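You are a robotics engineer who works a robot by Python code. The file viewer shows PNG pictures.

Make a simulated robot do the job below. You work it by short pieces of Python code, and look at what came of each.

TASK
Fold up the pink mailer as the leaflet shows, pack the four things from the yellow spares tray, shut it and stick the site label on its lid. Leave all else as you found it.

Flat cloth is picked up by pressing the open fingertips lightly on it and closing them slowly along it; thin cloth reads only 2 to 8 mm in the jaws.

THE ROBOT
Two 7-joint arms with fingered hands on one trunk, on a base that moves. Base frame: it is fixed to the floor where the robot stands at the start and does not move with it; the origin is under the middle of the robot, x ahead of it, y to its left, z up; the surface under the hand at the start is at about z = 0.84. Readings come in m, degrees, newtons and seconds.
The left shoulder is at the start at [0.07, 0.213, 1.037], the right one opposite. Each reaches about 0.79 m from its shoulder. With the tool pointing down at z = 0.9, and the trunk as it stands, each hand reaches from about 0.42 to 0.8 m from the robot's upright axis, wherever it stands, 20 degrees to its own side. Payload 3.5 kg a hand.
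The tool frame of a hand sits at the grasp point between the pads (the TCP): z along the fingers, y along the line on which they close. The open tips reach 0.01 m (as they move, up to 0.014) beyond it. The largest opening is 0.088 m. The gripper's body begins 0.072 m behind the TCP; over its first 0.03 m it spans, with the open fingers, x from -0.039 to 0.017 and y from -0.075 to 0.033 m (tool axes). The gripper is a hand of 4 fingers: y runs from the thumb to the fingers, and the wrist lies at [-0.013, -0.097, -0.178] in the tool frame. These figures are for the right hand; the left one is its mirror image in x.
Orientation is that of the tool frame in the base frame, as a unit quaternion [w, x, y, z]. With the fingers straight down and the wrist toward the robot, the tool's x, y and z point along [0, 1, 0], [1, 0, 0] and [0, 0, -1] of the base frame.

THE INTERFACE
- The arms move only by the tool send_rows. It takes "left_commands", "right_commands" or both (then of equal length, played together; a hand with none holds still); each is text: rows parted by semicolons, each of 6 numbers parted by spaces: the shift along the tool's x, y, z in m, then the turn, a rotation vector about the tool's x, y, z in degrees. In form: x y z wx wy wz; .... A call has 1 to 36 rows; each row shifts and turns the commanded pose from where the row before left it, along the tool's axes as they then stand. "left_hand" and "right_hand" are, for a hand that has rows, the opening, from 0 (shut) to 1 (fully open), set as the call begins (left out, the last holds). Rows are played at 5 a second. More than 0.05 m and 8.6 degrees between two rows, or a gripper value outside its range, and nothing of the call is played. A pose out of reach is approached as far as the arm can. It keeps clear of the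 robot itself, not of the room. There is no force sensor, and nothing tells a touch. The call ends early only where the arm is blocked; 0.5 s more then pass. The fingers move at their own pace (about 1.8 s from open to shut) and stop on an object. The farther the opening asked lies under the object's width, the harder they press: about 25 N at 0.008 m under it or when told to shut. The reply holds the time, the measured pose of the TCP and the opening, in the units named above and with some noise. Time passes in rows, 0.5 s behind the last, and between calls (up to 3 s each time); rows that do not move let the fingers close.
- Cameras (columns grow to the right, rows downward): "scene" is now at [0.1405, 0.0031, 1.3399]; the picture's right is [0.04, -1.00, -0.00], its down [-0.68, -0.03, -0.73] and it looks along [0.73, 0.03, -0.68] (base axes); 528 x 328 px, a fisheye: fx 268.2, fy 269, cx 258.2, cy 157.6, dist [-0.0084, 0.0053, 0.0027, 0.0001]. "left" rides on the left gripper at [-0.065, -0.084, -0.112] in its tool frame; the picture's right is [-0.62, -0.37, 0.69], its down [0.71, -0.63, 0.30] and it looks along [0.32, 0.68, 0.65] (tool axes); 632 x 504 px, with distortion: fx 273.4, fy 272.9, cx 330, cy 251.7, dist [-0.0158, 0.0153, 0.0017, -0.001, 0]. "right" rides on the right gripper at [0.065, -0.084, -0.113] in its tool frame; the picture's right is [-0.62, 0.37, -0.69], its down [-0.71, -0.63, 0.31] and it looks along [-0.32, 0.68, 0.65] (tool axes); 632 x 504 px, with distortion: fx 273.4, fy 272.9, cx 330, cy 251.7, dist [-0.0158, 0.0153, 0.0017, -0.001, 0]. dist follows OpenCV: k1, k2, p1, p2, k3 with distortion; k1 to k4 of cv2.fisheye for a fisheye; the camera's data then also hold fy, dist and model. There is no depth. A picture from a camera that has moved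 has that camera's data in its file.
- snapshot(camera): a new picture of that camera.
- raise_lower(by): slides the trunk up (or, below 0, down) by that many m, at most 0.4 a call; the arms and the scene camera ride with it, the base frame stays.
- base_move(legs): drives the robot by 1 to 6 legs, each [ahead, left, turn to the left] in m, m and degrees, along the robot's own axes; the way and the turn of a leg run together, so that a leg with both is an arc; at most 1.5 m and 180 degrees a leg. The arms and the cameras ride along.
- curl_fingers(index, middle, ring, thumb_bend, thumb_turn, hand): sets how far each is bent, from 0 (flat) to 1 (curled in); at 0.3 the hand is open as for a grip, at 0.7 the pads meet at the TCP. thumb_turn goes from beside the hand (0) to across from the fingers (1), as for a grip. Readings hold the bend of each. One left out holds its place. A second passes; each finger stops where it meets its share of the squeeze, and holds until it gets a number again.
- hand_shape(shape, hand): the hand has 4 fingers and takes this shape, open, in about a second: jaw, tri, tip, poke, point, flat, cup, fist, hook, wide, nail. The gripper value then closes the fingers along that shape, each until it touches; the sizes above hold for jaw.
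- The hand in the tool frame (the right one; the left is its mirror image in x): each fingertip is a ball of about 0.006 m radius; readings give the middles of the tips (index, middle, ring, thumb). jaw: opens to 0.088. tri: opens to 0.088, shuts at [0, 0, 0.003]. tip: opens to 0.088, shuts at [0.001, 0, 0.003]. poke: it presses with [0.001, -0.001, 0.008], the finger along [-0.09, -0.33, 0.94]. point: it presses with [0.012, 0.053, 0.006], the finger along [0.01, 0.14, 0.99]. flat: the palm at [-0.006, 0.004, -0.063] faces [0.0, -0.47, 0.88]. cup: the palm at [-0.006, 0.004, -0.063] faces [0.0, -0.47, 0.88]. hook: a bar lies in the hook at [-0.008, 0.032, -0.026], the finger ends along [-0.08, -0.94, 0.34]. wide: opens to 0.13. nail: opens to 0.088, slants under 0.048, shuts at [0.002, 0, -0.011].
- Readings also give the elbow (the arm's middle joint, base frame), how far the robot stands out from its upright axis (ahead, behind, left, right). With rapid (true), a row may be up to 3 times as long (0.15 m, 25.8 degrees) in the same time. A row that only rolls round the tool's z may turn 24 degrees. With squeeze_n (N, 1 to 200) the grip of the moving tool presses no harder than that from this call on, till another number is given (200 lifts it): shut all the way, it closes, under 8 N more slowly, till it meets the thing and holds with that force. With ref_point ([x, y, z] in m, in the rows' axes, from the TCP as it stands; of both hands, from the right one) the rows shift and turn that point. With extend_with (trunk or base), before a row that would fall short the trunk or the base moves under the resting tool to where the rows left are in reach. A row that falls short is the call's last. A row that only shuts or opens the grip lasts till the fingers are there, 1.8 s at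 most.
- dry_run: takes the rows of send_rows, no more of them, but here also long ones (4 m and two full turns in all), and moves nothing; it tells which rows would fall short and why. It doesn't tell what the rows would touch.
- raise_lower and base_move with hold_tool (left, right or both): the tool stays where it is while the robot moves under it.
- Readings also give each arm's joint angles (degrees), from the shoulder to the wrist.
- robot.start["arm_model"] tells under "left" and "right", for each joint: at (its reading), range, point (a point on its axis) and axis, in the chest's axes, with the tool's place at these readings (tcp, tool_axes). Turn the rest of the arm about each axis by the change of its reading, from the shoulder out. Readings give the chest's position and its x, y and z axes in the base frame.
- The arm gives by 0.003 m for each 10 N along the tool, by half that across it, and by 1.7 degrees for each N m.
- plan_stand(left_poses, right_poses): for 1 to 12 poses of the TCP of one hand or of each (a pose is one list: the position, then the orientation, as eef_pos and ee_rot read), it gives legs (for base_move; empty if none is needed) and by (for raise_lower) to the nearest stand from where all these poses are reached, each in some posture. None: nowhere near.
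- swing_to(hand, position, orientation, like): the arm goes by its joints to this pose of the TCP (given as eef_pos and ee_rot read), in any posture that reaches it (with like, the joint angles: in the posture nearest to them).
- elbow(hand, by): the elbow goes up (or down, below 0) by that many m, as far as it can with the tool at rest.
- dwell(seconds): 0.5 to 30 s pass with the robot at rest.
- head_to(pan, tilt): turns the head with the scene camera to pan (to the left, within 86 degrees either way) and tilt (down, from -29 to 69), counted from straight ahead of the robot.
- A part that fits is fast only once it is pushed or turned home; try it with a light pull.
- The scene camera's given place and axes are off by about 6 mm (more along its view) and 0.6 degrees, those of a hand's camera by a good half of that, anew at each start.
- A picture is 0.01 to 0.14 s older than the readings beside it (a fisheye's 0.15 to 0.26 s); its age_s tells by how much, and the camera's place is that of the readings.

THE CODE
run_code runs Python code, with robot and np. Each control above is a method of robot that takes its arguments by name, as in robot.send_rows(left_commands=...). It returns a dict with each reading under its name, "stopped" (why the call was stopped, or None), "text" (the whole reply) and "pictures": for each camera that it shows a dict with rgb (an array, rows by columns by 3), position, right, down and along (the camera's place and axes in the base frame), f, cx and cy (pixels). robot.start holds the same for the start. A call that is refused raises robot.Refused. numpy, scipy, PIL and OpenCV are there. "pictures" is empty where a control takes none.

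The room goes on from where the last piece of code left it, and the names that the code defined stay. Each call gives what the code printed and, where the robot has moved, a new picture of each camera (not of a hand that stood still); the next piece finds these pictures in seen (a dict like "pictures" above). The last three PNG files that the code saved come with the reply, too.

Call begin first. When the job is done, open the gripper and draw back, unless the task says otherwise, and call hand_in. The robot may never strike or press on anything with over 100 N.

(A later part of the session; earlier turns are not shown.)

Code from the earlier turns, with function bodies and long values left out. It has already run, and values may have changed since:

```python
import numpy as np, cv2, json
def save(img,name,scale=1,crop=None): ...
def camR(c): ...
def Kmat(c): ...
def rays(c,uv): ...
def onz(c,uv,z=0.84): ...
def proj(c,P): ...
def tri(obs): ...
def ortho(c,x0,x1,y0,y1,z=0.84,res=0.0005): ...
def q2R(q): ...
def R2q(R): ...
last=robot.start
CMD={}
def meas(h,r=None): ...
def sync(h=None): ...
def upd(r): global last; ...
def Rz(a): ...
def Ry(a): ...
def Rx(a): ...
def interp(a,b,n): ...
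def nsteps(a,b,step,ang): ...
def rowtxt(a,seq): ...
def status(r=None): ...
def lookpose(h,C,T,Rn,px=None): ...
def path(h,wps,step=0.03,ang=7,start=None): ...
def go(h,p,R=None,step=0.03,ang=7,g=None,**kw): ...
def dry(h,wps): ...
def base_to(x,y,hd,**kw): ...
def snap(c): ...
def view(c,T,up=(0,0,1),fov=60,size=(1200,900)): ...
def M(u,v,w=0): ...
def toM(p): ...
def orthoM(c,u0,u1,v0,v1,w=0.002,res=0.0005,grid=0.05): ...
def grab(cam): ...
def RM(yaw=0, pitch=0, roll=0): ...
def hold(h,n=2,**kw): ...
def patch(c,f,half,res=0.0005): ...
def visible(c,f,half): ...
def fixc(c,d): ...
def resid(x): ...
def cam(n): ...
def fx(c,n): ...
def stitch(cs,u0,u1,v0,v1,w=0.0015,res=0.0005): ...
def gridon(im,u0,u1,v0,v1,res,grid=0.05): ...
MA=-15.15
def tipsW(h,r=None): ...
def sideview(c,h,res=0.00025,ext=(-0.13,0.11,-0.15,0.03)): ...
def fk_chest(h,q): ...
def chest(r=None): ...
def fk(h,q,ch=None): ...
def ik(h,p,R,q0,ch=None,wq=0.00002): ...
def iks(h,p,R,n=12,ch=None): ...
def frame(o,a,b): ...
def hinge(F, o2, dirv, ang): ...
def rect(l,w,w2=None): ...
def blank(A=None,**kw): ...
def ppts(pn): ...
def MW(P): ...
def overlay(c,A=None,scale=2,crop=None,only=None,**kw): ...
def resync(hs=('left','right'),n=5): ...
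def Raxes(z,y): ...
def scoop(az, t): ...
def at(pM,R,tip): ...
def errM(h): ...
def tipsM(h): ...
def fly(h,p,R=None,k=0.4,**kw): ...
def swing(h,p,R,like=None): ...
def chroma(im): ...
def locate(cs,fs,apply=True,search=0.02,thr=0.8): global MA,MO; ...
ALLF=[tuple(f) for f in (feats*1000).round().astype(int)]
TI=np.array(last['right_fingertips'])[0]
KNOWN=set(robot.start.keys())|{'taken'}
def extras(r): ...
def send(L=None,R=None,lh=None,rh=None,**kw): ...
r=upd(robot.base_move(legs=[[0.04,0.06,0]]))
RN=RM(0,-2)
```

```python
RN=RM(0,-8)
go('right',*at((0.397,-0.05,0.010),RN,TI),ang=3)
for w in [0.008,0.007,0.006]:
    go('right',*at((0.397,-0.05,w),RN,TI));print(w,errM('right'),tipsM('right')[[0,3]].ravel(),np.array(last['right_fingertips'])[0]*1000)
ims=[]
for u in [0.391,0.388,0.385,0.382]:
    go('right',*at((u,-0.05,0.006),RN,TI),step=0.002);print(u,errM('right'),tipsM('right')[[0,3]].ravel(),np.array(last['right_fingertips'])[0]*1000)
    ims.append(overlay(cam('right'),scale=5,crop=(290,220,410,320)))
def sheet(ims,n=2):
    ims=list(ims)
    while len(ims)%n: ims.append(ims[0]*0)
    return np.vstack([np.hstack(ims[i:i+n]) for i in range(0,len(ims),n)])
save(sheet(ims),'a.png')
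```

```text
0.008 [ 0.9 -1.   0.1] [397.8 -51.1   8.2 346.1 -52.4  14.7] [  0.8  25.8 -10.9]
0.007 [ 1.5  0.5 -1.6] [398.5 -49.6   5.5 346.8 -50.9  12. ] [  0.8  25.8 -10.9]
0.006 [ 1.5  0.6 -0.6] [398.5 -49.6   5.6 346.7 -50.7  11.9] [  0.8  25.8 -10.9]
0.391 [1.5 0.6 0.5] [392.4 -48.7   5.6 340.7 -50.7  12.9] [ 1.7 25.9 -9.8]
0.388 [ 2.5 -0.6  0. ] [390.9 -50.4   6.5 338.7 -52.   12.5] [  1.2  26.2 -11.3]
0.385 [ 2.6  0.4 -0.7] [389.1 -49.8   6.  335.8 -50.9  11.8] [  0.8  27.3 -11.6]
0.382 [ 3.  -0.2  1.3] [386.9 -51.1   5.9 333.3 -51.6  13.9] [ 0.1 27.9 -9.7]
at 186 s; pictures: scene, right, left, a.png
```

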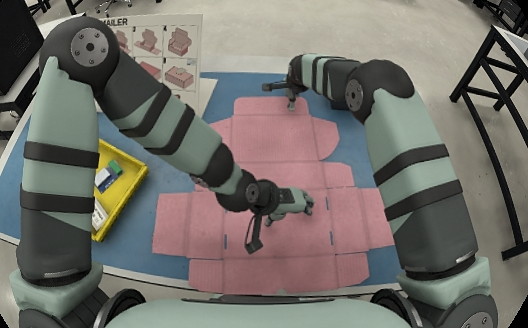

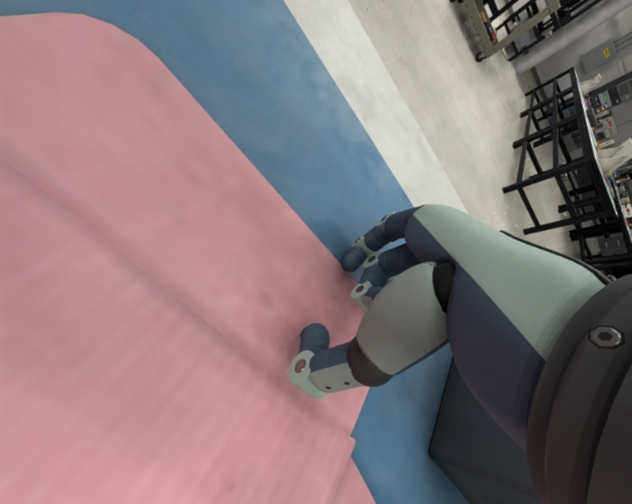

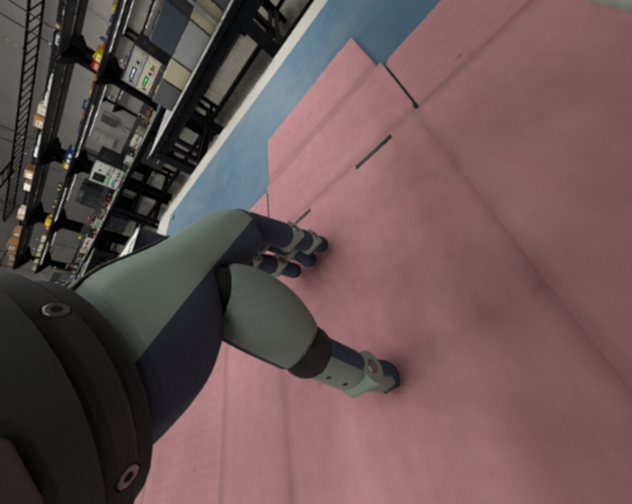

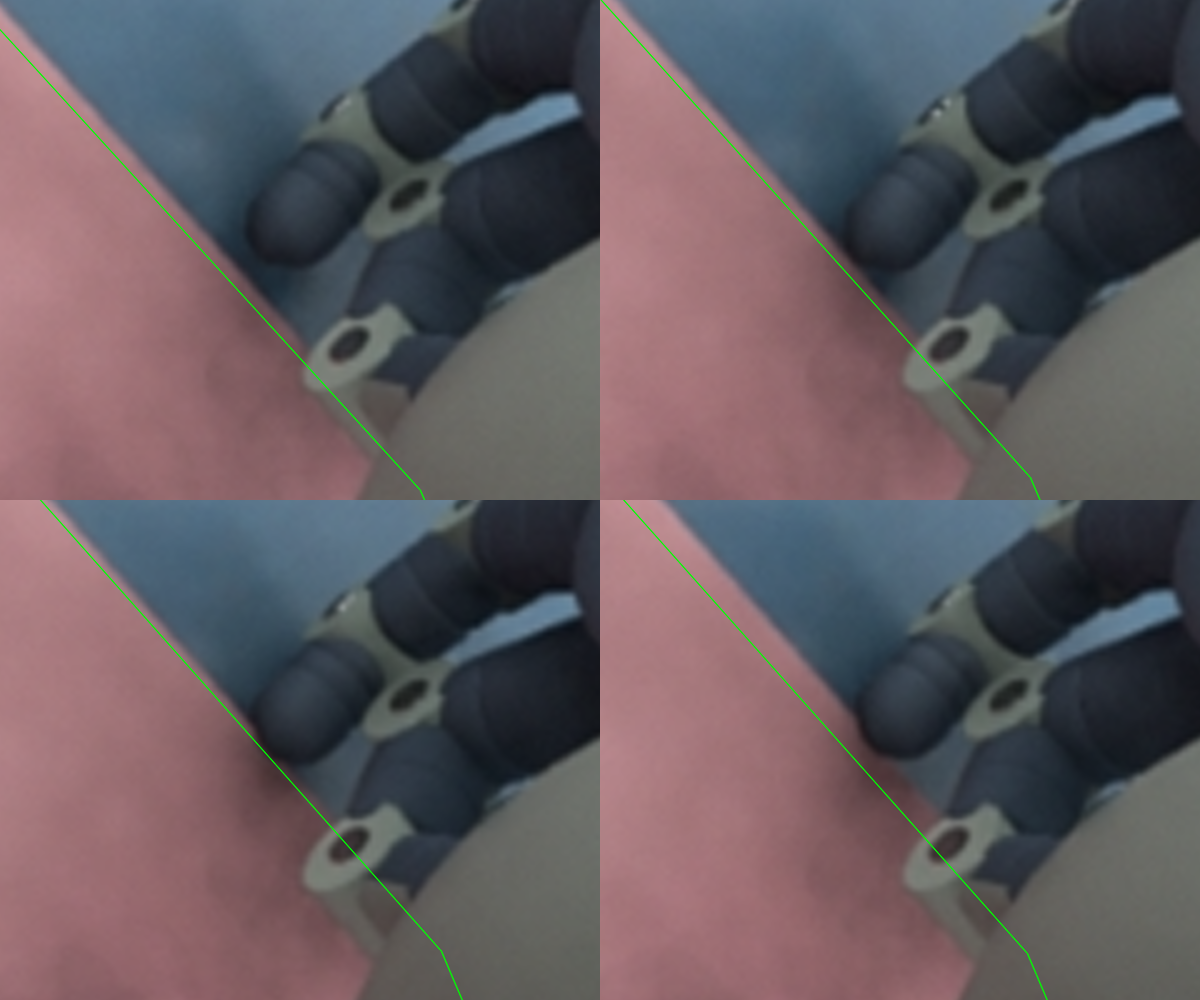

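```python
ims=[]
for u,w in [(0.380,0.007),(0.379,0.010),(0.378,0.014),(0.376,0.020)]:
    go('right',*at((u,-0.05,w),RN,TI),step=0.0015);print(u,errM('right'),tipsM('right')[[0,3]].ravel(),np.array(last['right_fingertips'])[0]*1000)
    ims.append(overlay(cam('right'),scale=5,crop=(290,220,410,320)))
save(sheet(ims),'a.png');save(overlay(cam('right')),'b.png')
```

```text
0.38 [ 5.  -0.   0.4] [385.3 -50.7   6.2 333.1 -50.3  14.9] [ 0.3 26.3 -9.6]
0.379 [ 4.9 -2.7 -0.8] [382.4 -53.2   9.9 332.  -52.9  16.7] [  0.5  24.3 -11.3]
0.378 [ 2.6 -1.4 -1.3] [381.3 -51.5  12.7 328.7 -51.6  20.3] [  0.9  26.5 -11. ]
0.376 [ 0.6 -0.  -0.2] [377.3 -50.1  19.8 324.8 -50.2  27.4] [  0.9  26.5 -11. ]
at 198 s; pictures: scene, right, a.png, b.png
```

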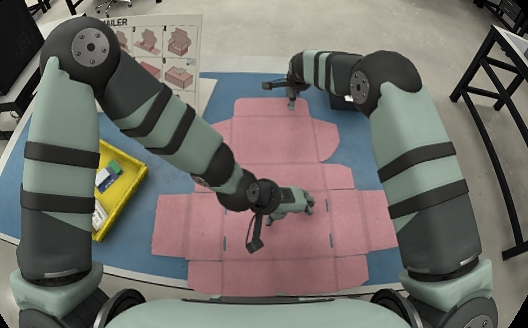

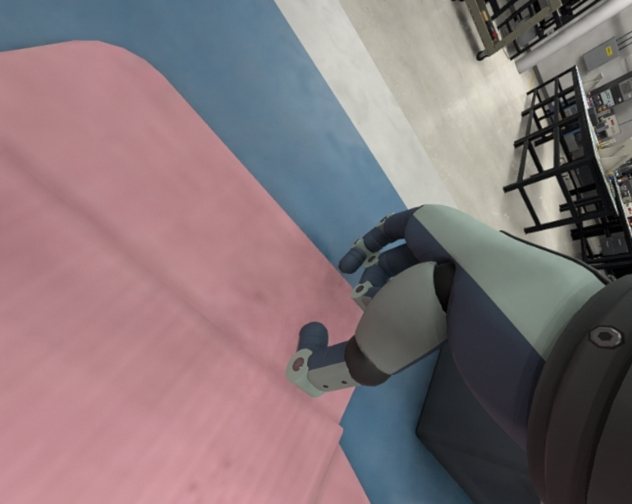

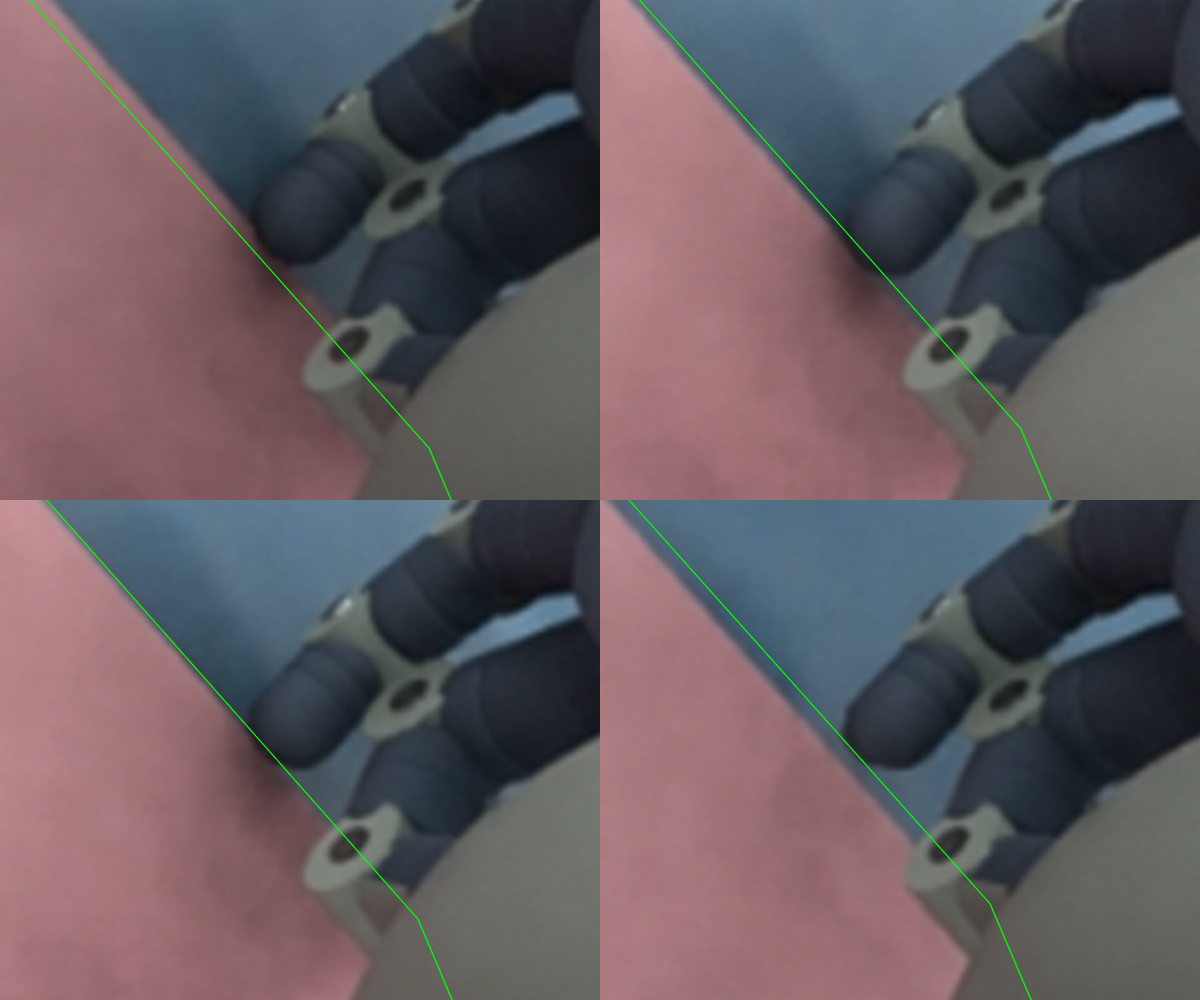

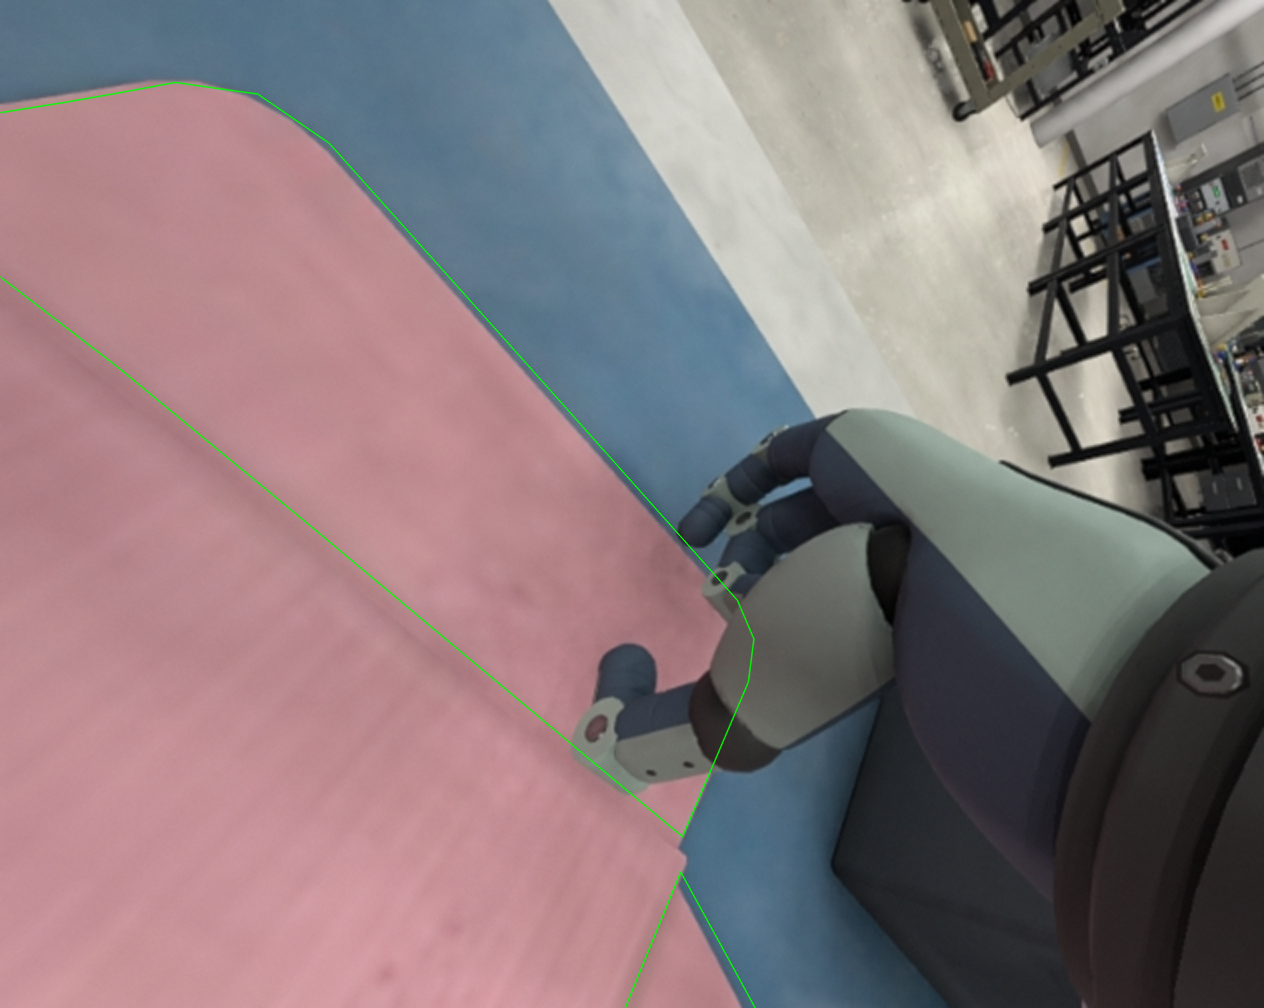

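```python
go('right',*at((0.39,-0.05,0.04),RN,TI))
go('left',M(0.01,-0.02,0.06));upd(robot.hand_shape(shape='poke',hand='left'));hold('left',3)
locate([cam('scene'),cam('left'),cam('right')],ALLF)
TLI=np.array(last['left_fingertips'])[0];print(TLI)
RL=RM(-70)
for w in [0.04,0.02]: fly('left',*at((0.03,-0.045,w),RL,TLI))
for w in [0.010,0.008,0.006,0.004,0.003]:
    go('left',*at((0.03,-0.045,w),RL,TLI),step=0.005);print(w,errM('left'),tipsM('left')[0],np.array(last['left_fingertips'])[0]*1000)
```

```text
locate n=24 du -3.8 dv 2.3 da -0.33 rms 2.4
[-0.0023  0.0012  0.0031]
0.01 [-1.6 -1.4 -0.1] [ 28.4 -46.4   9.9] [-2.3  1.2  3.1]
0.008 [-0.5 -0.   0.9] [ 29.4 -45.4   8.9] [-2.5  1.5  3.1]
0.006 [-0.2 -0.5  2.7] [ 30.1 -43.8  10.4] [-1.4 -0.3  1.4]
0.004 [-1.  -2.   3.8] [ 28.9 -44.9   9.1] [-1.7 -0.8  1.8]
0.003 [-1.2 -2.   4.8] [ 28.7 -45.    9.1] [-1.7 -0.8  1.8]
at 209 s; pictures: scene, right, left
```

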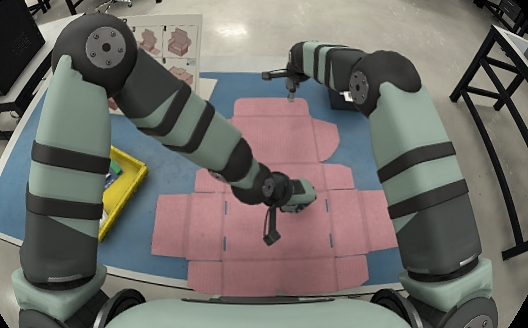

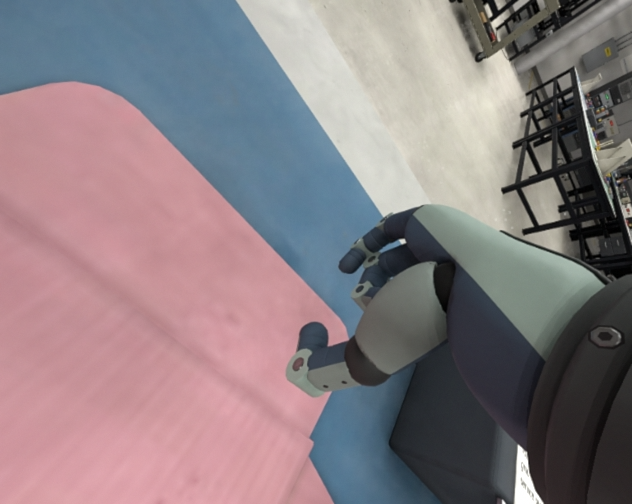

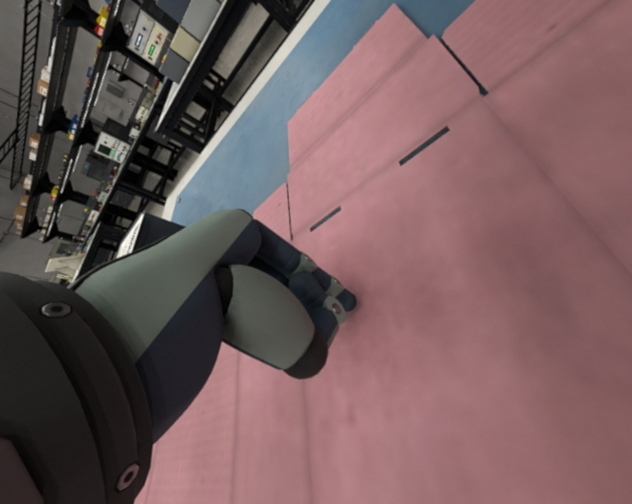

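```python
fly('right',*at((0.399,-0.045,0.02),RN,TI))
go('right',*at((0.399,-0.045,0.006),RN,TI),step=0.004);print(errM('right'),tipsM('right')[0])
ims=[]
for u,w in [(0.388,0.006),(0.382,0.006),(0.380,0.009),(0.3785,0.014),(0.377,0.021),(0.3745,0.030)]:
    go('right',*at((u,-0.045,w),RN,TI),step=0.002);print(u,errM('right'),tipsM('right')[[0,3]].ravel(),np.array(last['right_fingertips'])[0]*1000,errM('left'))
    ims.append(overlay(cam('right'),scale=4,crop=(290,220,410,320)))
save(sheet(ims,3),'a.png');save(overlay(cam('right')),'b.png')
```

```text
[ 0.2 -0.9  0.1] [397.7 -46.    6.4]
0.388 [-0.2 -0.8  0.3] [387.3 -45.1   6.3 336.  -46.4  13.9] [  1.6  25.3 -10.8] [-0.8  0.4  3.7]
0.382 [2.9 0.5 1.3] [386.8 -44.9   7.1 333.  -45.   14.8] [  0.5  27.7 -10.8] [-0.9 -0.2  5.8]
0.38 [2.6 1.5 1.4] [384.3 -43.4   9.2 330.7 -44.1  17.9] [ 1.1 27.7 -9.9] [-0.9 -0.4  5.7]
0.3785 [3.6 0.7 1.2] [384.3 -45.5  14.9 330.2 -44.9  22.7] [ -0.2  28.1 -10.8] [-0.9 -0.4  5.7]
0.377 [6.7 0.2 4.1] [384.7 -45.3  24.9 331.7 -45.3  32.5] [  0.5  26.9 -10.6] [-0.8 -0.6  5.7]
0.3745 [ 2.1 -2.1 -0.8] [376.9 -47.6  28.2 324.8 -47.6  36.8] [ 0.5 26.2 -9.9] [-1.1 -0.5  6. ]
at 219 s; pictures: scene, right, a.png, b.png
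```

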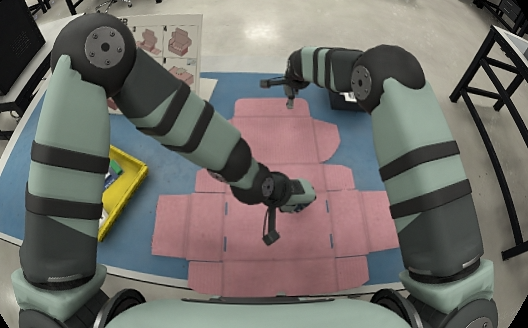

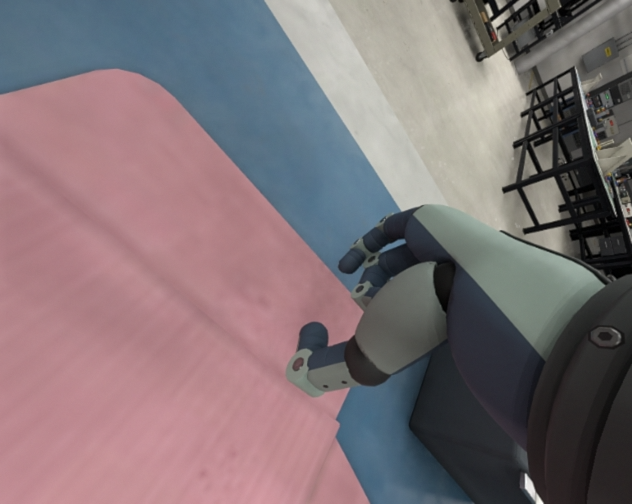

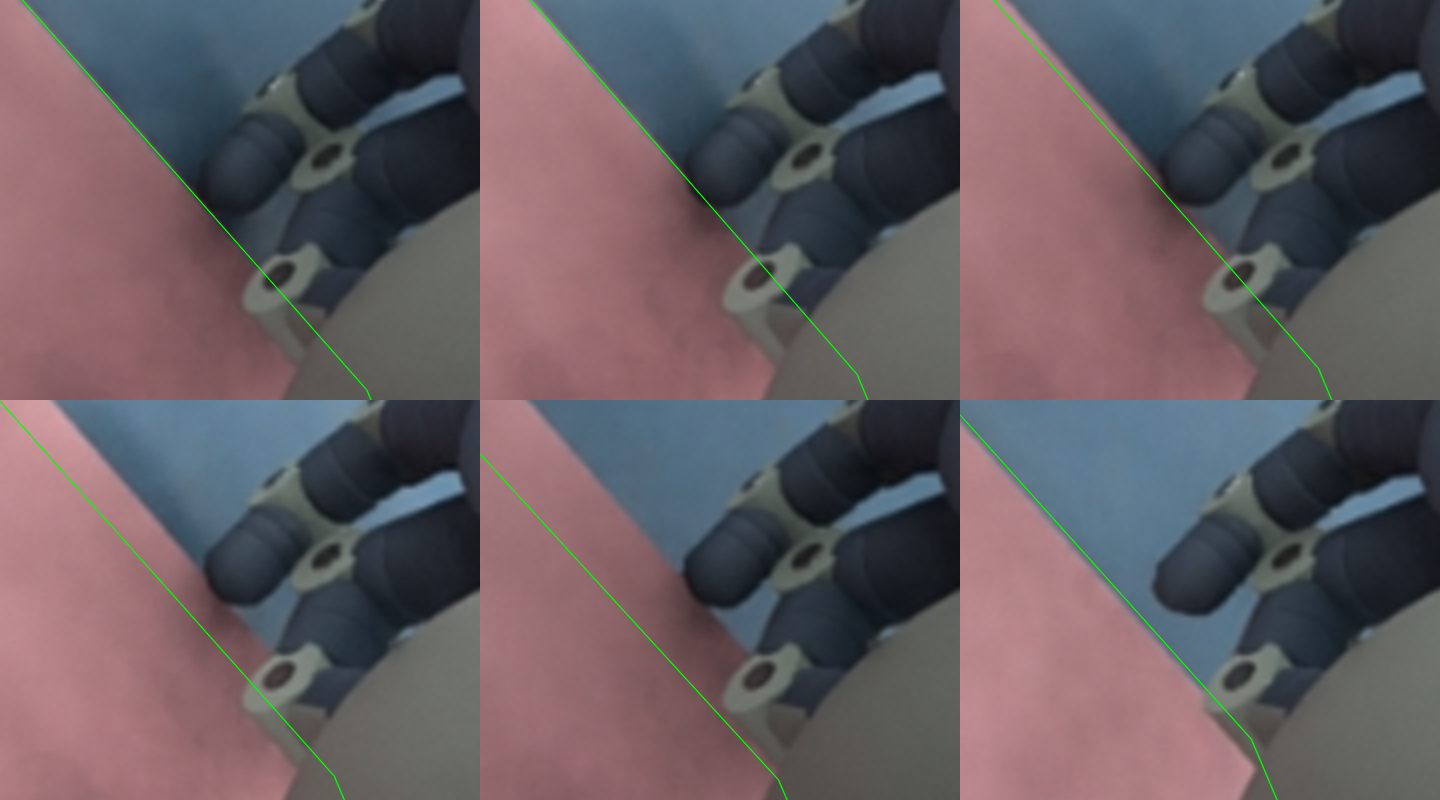

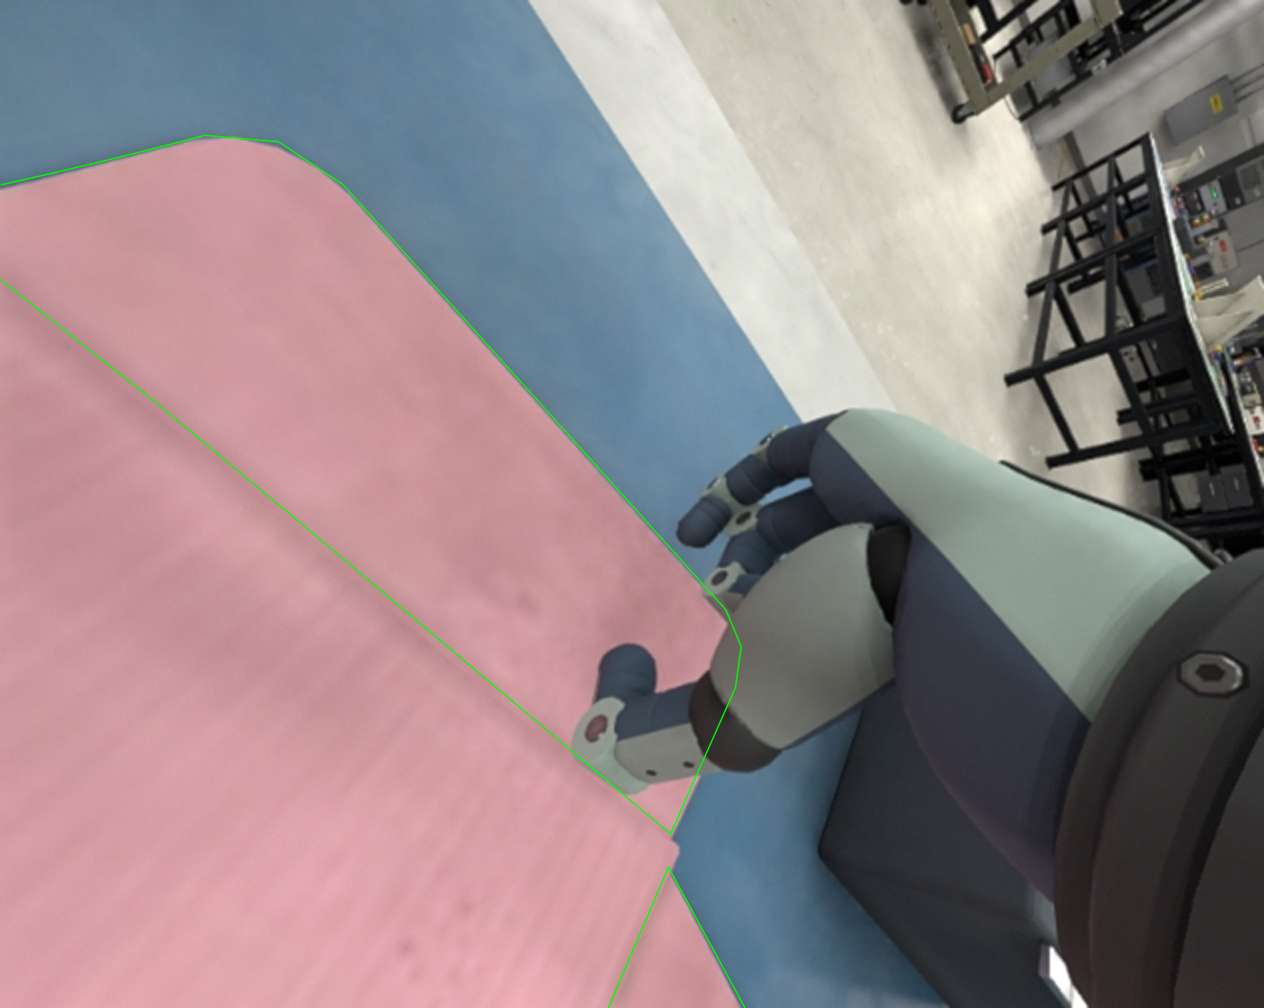

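```python
go('right',*at((0.385,-0.045,0.06),RN,TI))
upd(robot.hand_shape(shape='hook',hand='right'));hold('right',4)
TH=np.array(last['right_fingertips']);print(TH,last['right_bend'],last['right_opening'])
locate([cam('scene'),cam('left'),cam('right')],ALLF,apply=False)
save(overlay(cam('right')),'a.png')
```

```text
[[ 0.0071  0.0283 -0.0126]
 [-0.0089  0.0316 -0.0079]
 [-0.024   0.0255 -0.0132]
 [ 0.0413  0.0407 -0.035 ]] [0.59, 0.52, 0.58, 0.76, 0.14] 0.0399
locate n=24 du -1.6 dv -0.4 da -0.10 rms 0.8
at 223 s; pictures: scene, right, a.png
```

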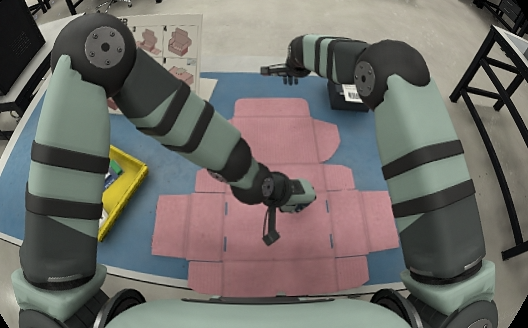

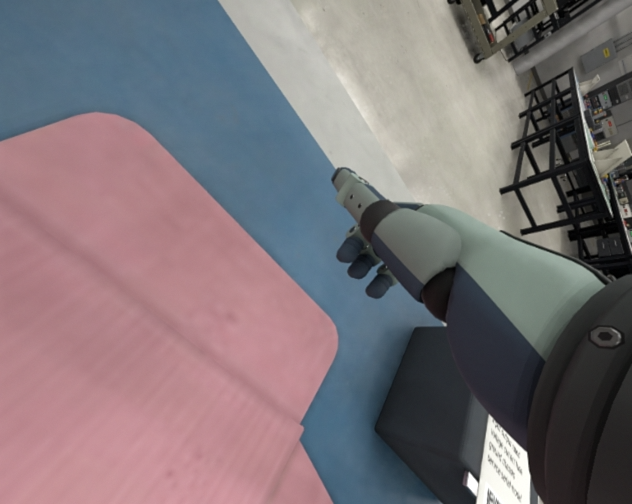

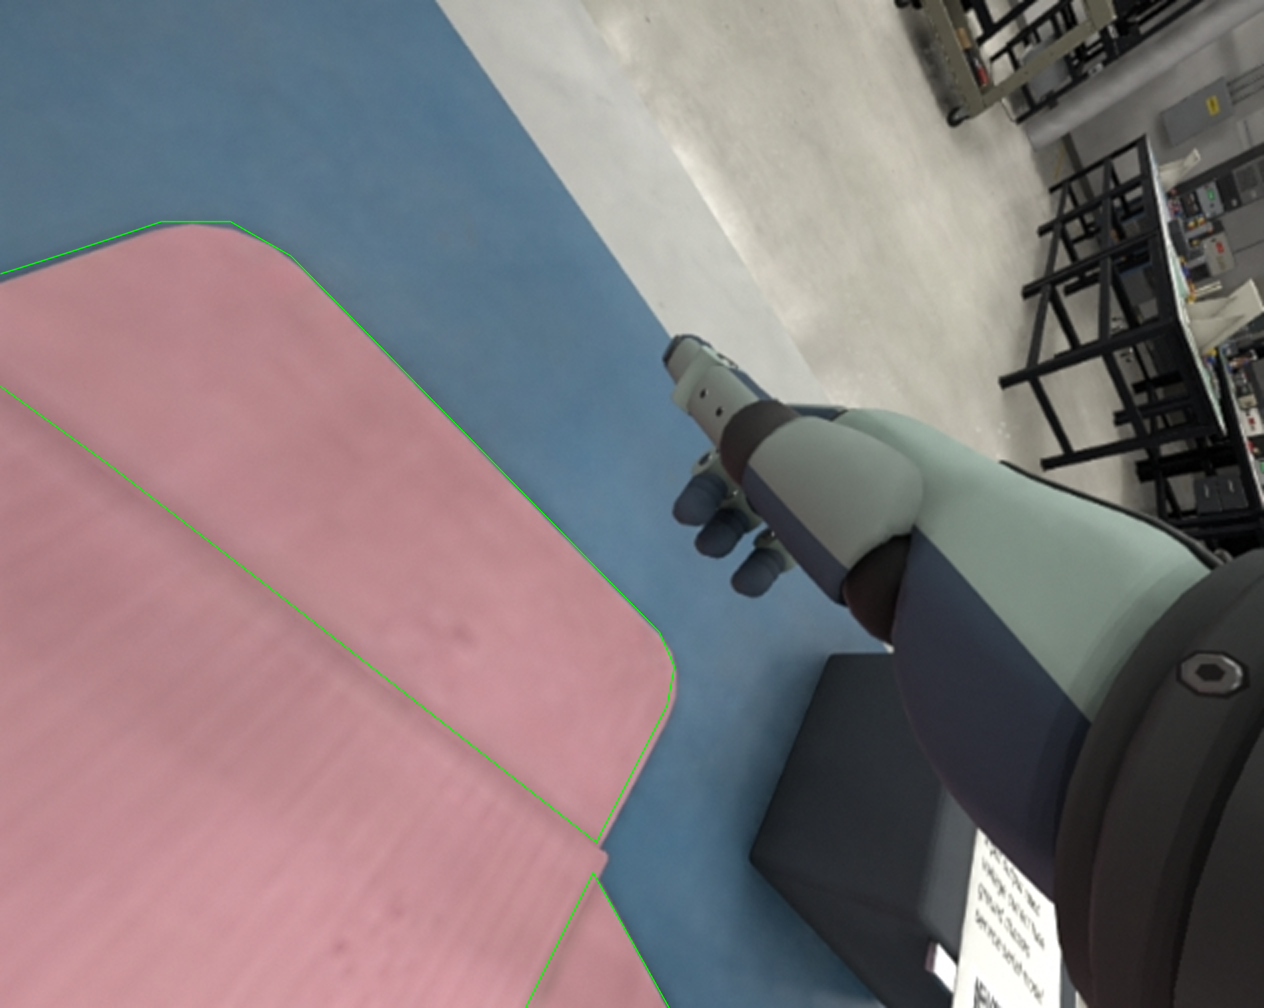

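```python
locate([cam('scene'),cam('left'),cam('right')],ALLF)
r=upd(robot.curl_fingers(middle=0.0,hand='right'));upd(robot.dwell(seconds=1.0))
TH=np.array(last['right_fingertips']);print(TH,last['right_bend'])
def rel(R): return ((TH-TH[0])@(Rz(MA).T@R).T*1000).round(1)
for a in [(13,8,0),(13,8,15),(13,8,28),(-15,8,28)]: print(a,rel(RM(*a)).ravel())
dry('right',[at((0.40,-0.04,0.006),RM(13,8,0),TH[0]),at((0.382,-0.04,0.02),RM(13,8,28),TH[0]),at((0.382,-0.04,0.02),RM(-20,8,28),TH[0])])
```

```text
locate n=24 du -1.7 dv -0.4 da -0.09 rms 0.8
[[ 0.0071  0.0283 -0.0126]
 [-0.0089  0.0733 -0.0063]
 [-0.024   0.0255 -0.0132]
 [ 0.0413  0.0407 -0.035 ]] [0.59, 0.13, 0.58, 0.76, 0.14]
(13, 8, 0) [  0.    0.    0.   47.9  -5.4   0.    4.2 -30.9   0.2   1.2  35.4  23.9]
(13, 8, 15) [  0.    0.    0.   47.8  -4.8  -4.1   4.  -30.   -7.9   2.9  28.2  31.9]
(13, 8, 28) [  0.    0.    0.   47.5  -3.6  -7.5   3.4 -27.5 -14.4   4.7  20.5  37.2]
(-15, 8, 28) [  0.    0.    0.   40.2 -25.4  -7.5  -9.9 -25.9 -14.4  13.8  16.   37.2]
every row is in reach
at 225 s; pictures: scene, right
```

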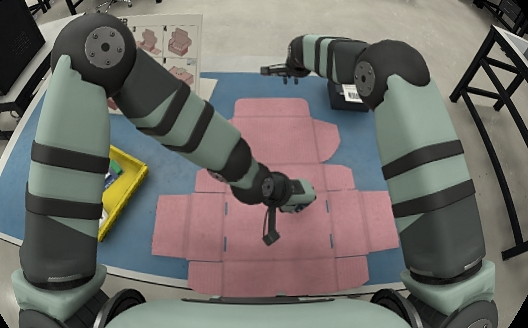

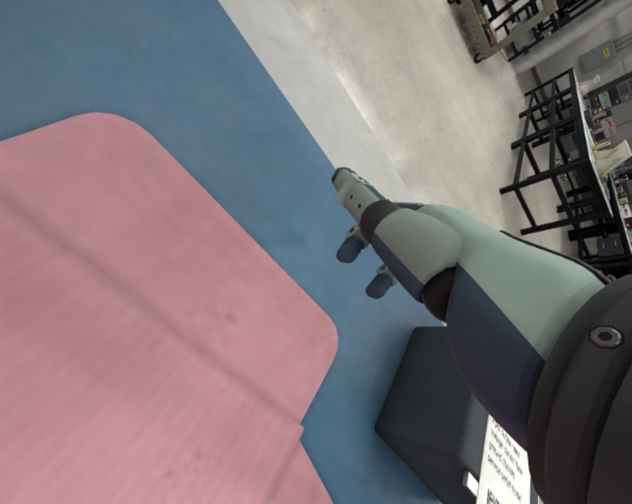

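```python
upd(robot.dwell(seconds=1.5));TH=np.array(last['right_fingertips']);print(TH,last['right_bend'])
PI=11
V0=-0.042
fly('right',*at((0.399,V0,0.04),RM(13,PI,2),TH[0]))
fly('right',*at((0.399,V0,0.018),RM(13,PI,0),TH[0]))
print(rel(RM(13,PI,0)).ravel())
go('right',*at((0.399,V0,0.006),RM(13,PI,0),TH[0]),step=0.004);print(errM('right'),tipsM('right')[:3].ravel())
ims=[]
for u,w,ro in [(0.388,0.006,0),(0.383,0.006,0),(0.3815,0.010,7),(0.381,0.014,15),(0.381,0.018,23),(0.381,0.021,28)]:
    go('right',*at((u,V0,w),RM(13,PI,ro),TH[0]),step=0.002,ang=3);print(u,errM('right'),tipsM('right')[[0,2]].ravel(),np.array(last['right_fingertips'])[0]*1000)
    ims.append(overlay(cam('right'),scale=4,crop=(290,220,410,320)))
save(sheet(ims,3),'a.png')
```

```text
[[ 0.0071  0.0283 -0.0126]
 [-0.0087  0.0888 -0.016 ]
 [-0.024   0.0255 -0.0132]
 [ 0.041   0.0399 -0.0353]] [0.59, 0.01, 0.58, 0.76, 0.21]
[  0.    0.    0.   60.8  -2.2  14.9   4.2 -30.9   0.1  -0.8  34.6  24.5]
[-0.4  0.2  1. ] [398.5 -41.9   7.1 459.3 -44.1  22.2 402.7 -72.8   7.1]
0.388 [-0.3  0.5 -0.2] [387.6 -41.6   5.9 393.2 -71.6   5.8] [  7.1  28.3 -12.6]
0.383 [0.  0.1 0.5] [383.9 -42.7   7.3 388.2 -73.    7.3] [  6.3  29.2 -13.1]
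0.3815 [ 0.7  0.  -0.4] [384.8 -41.7  10.  387.3 -72.6   6.2] [  6.7  31.  -12.6]
0.381 [ 0.2  0.2 -1.4] [383.8 -41.7  13.  386.6 -71.7   5.6] [  6.7  31.  -12.6]
0.381 [0.2 0.1 0.8] [380.2 -42.9  20.  386.4 -70.4   7.6] [  6.7  27.4 -14.2]
0.381 [ 0.7 -1.  -0.5] [380.6 -44.2  21.8 386.5 -70.5   6.9] [  6.7  27.4 -14.2]
at 236 s; pictures: scene, right, a.png
```

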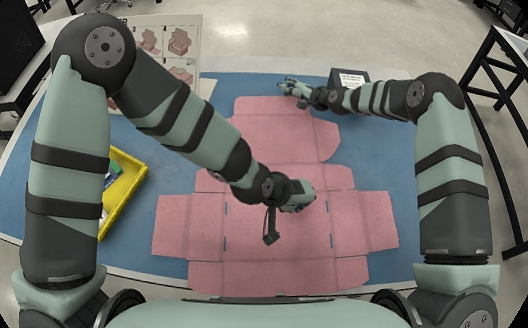

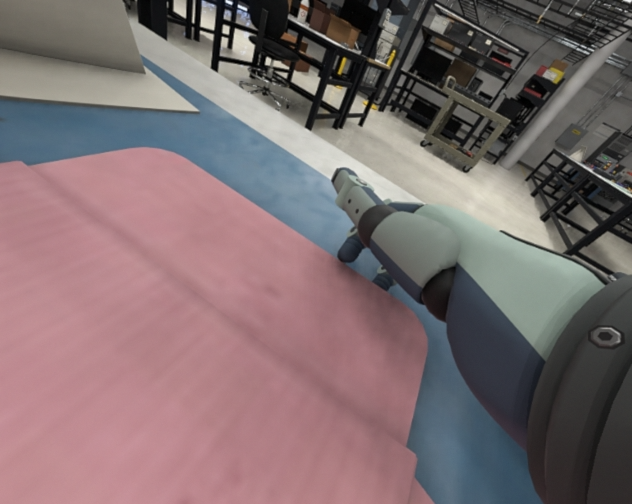

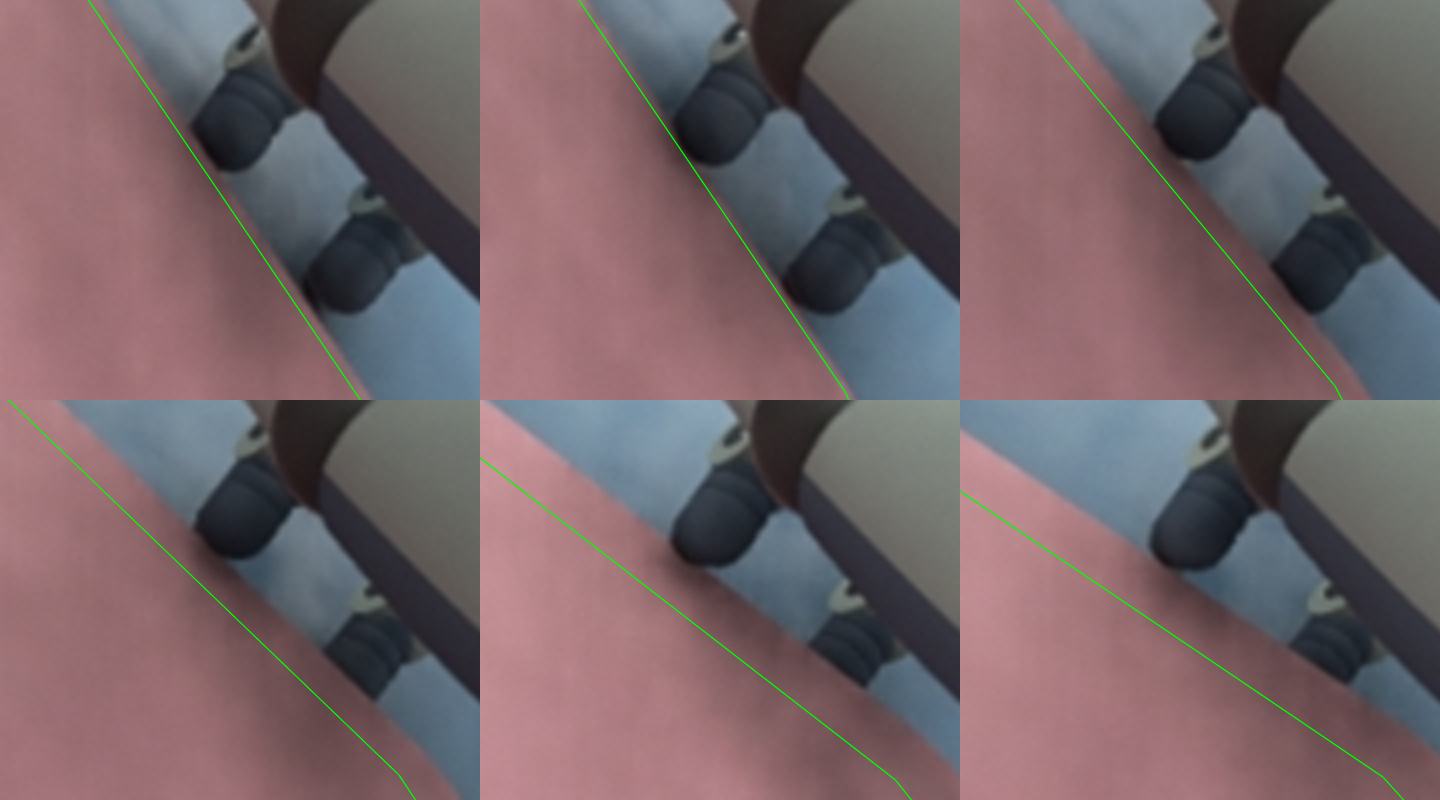

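```python
p,R=CMD['right'];pr=toM(p+R@TH[2]);print(pr)
ims=[]
for u,yw in [(0.3815,0),(0.377,-14),(0.372,-28)]:
    go('right',*at((u,pr[1],0.0068),RM(yw,PI,28),TH[2]),step=0.002,ang=3);print(u,errM('right'),tipsM('right')[[0,2]].ravel(),np.array(last['right_fingertips'])[2]*1000)
    ims.append(overlay(cam('right'),scale=4,crop=(290,220,410,320)))
save(sheet(ims,3),'a.png')
```

```text
[ 0.3844 -0.0694  0.0064]
0.3815 [ 0.5  3.2 -0.3] [383.6 -39.5  22.2 383.7 -65.9   6.9] [-23.8  27.  -13.1]
0.377 [0.2 1.6 1.2] [385.2 -42.6  23.6 378.6 -68.1   8.2] [-23.8  27.  -13.1]
0.372 [1.9 2.4 0.3] [388.  -44.4  22.6 377.9 -67.8   7.6] [-22.8  29.  -12.7]
at 240 s; pictures: scene, right, a.png
```

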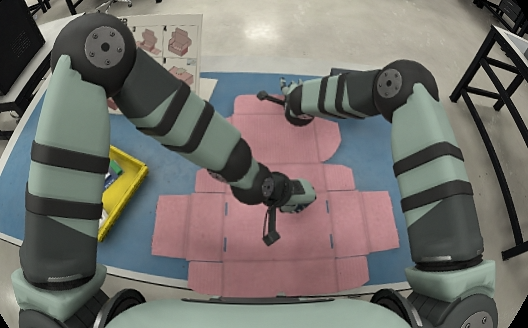

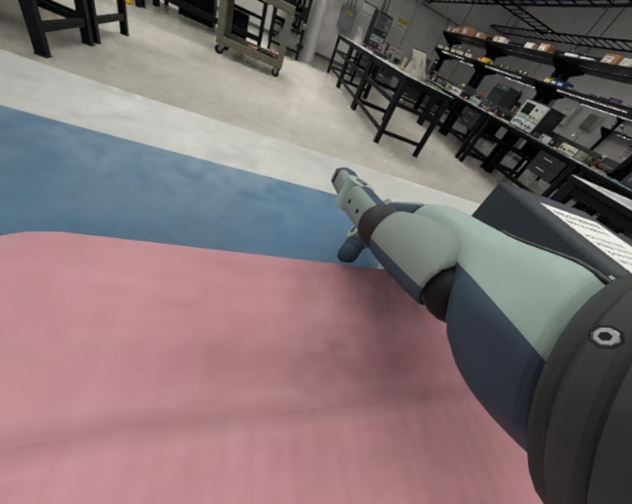

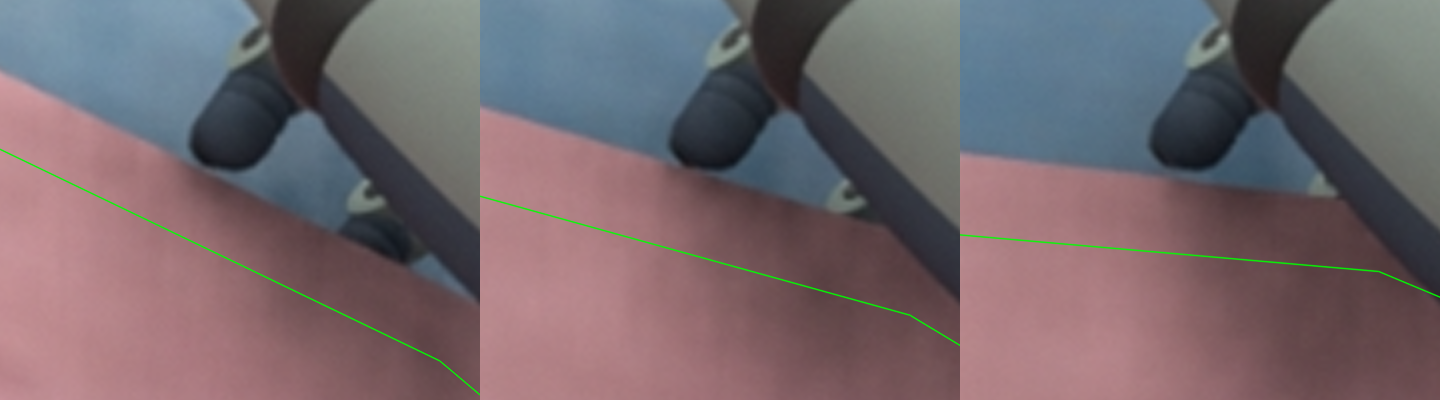

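```python
ims=[]
for u,w,yw,ro,pi in [(0.372,0.014,-32,15,PI),(0.372,0.018,-32,-2,5),(0.372,0.022,0,0,0)]:
    go('right',*at((u,pr[1],w),RM(yw,pi,ro),TH[2]),step=0.003,ang=4);print(u,errM('right'),tipsM('right')[[0,2]].ravel(),np.array(last['right_fingertips'])[2]*1000)
    ims.append(overlay(cam('right'),scale=3,crop=(260,200,440,340)))
save(sheet(ims,3),'a.png');status()
```

```text
0.372 [ 1.4  0.9 -1.2] [390.4 -44.3  22.1 376.9 -70.5  13. ] [-24.   29.3 -12.7]
0.372 [ 0.9  1.8 -1.6] [390.7 -42.5  16.5 374.7 -69.4  16.6] [-24.6  28.  -13.2]
0.372 [-1.8  1.2 -0.8] [372.1 -37.6  22.2 371.5 -68.9  20.6] [-24.6  26.8 -12.5]
left pos [ 0.6165 -0.004   0.8511] err [-0.0019  0.001   0.005 ] angerr 0.5 open 0.0 poke q [124.3, -5.9, 40.6, 122.2, 3.3, 19.7, -46.7]
right pos [ 0.9197 -0.0828  0.848 ] err [-0.0014  0.0016 -0.0008] angerr 0.1 open 0.0272 fingers q [111.2, -2.4, 25.4, 71.1, 24.7, -1.1, -6.2]
t 245.1 base [0.3075, 0.165, -15.0] chest [0.3142, 0.1658, 1.1357] stopped None
at 245 s; pictures: scene, right, a.png
```

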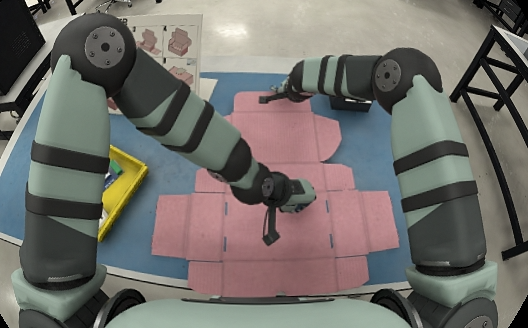

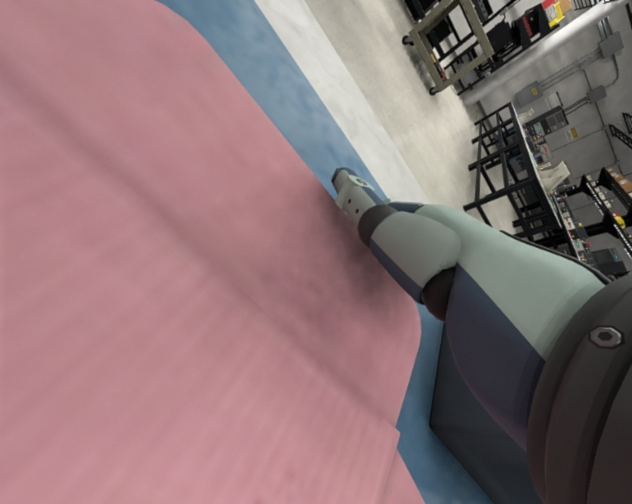

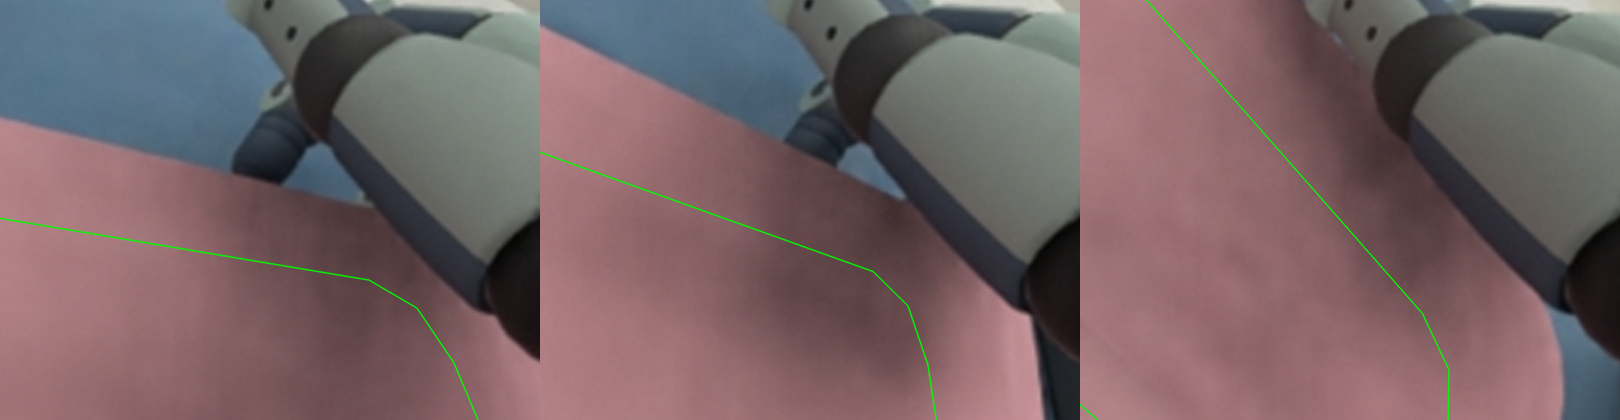

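```python
def arcB(a,r,v): a=np.radians(a);return (0.079+r*np.cos(a),v,0.0015+r*np.sin(a))
seq=[at(arcB(a,r,pr[1]),RM(0,0,0),TH[2]) for a,r in [(8,0.290),(14,0.288),(20,0.286),(26,0.284),(32,0.282),(38,0.280)]]
send(R=path('right',seq,step=0.01));print(errM('right'),errM('left'),np.array(last['right_fingertips'])[2]*1000)
save(overlay(cam('scene'),scale=4,crop=(130,20,420,300),B=30,L=10,T=5),'a.png');save(overlay(cam('left'),B=30,L=10,T=5),'b.png')
```

```text
[-0.4  1.2  0. ] [-2.   0.3  4.9] [-24.6  26.8 -12.5]
at 250 s; pictures: scene, right, a.png, b.png
```

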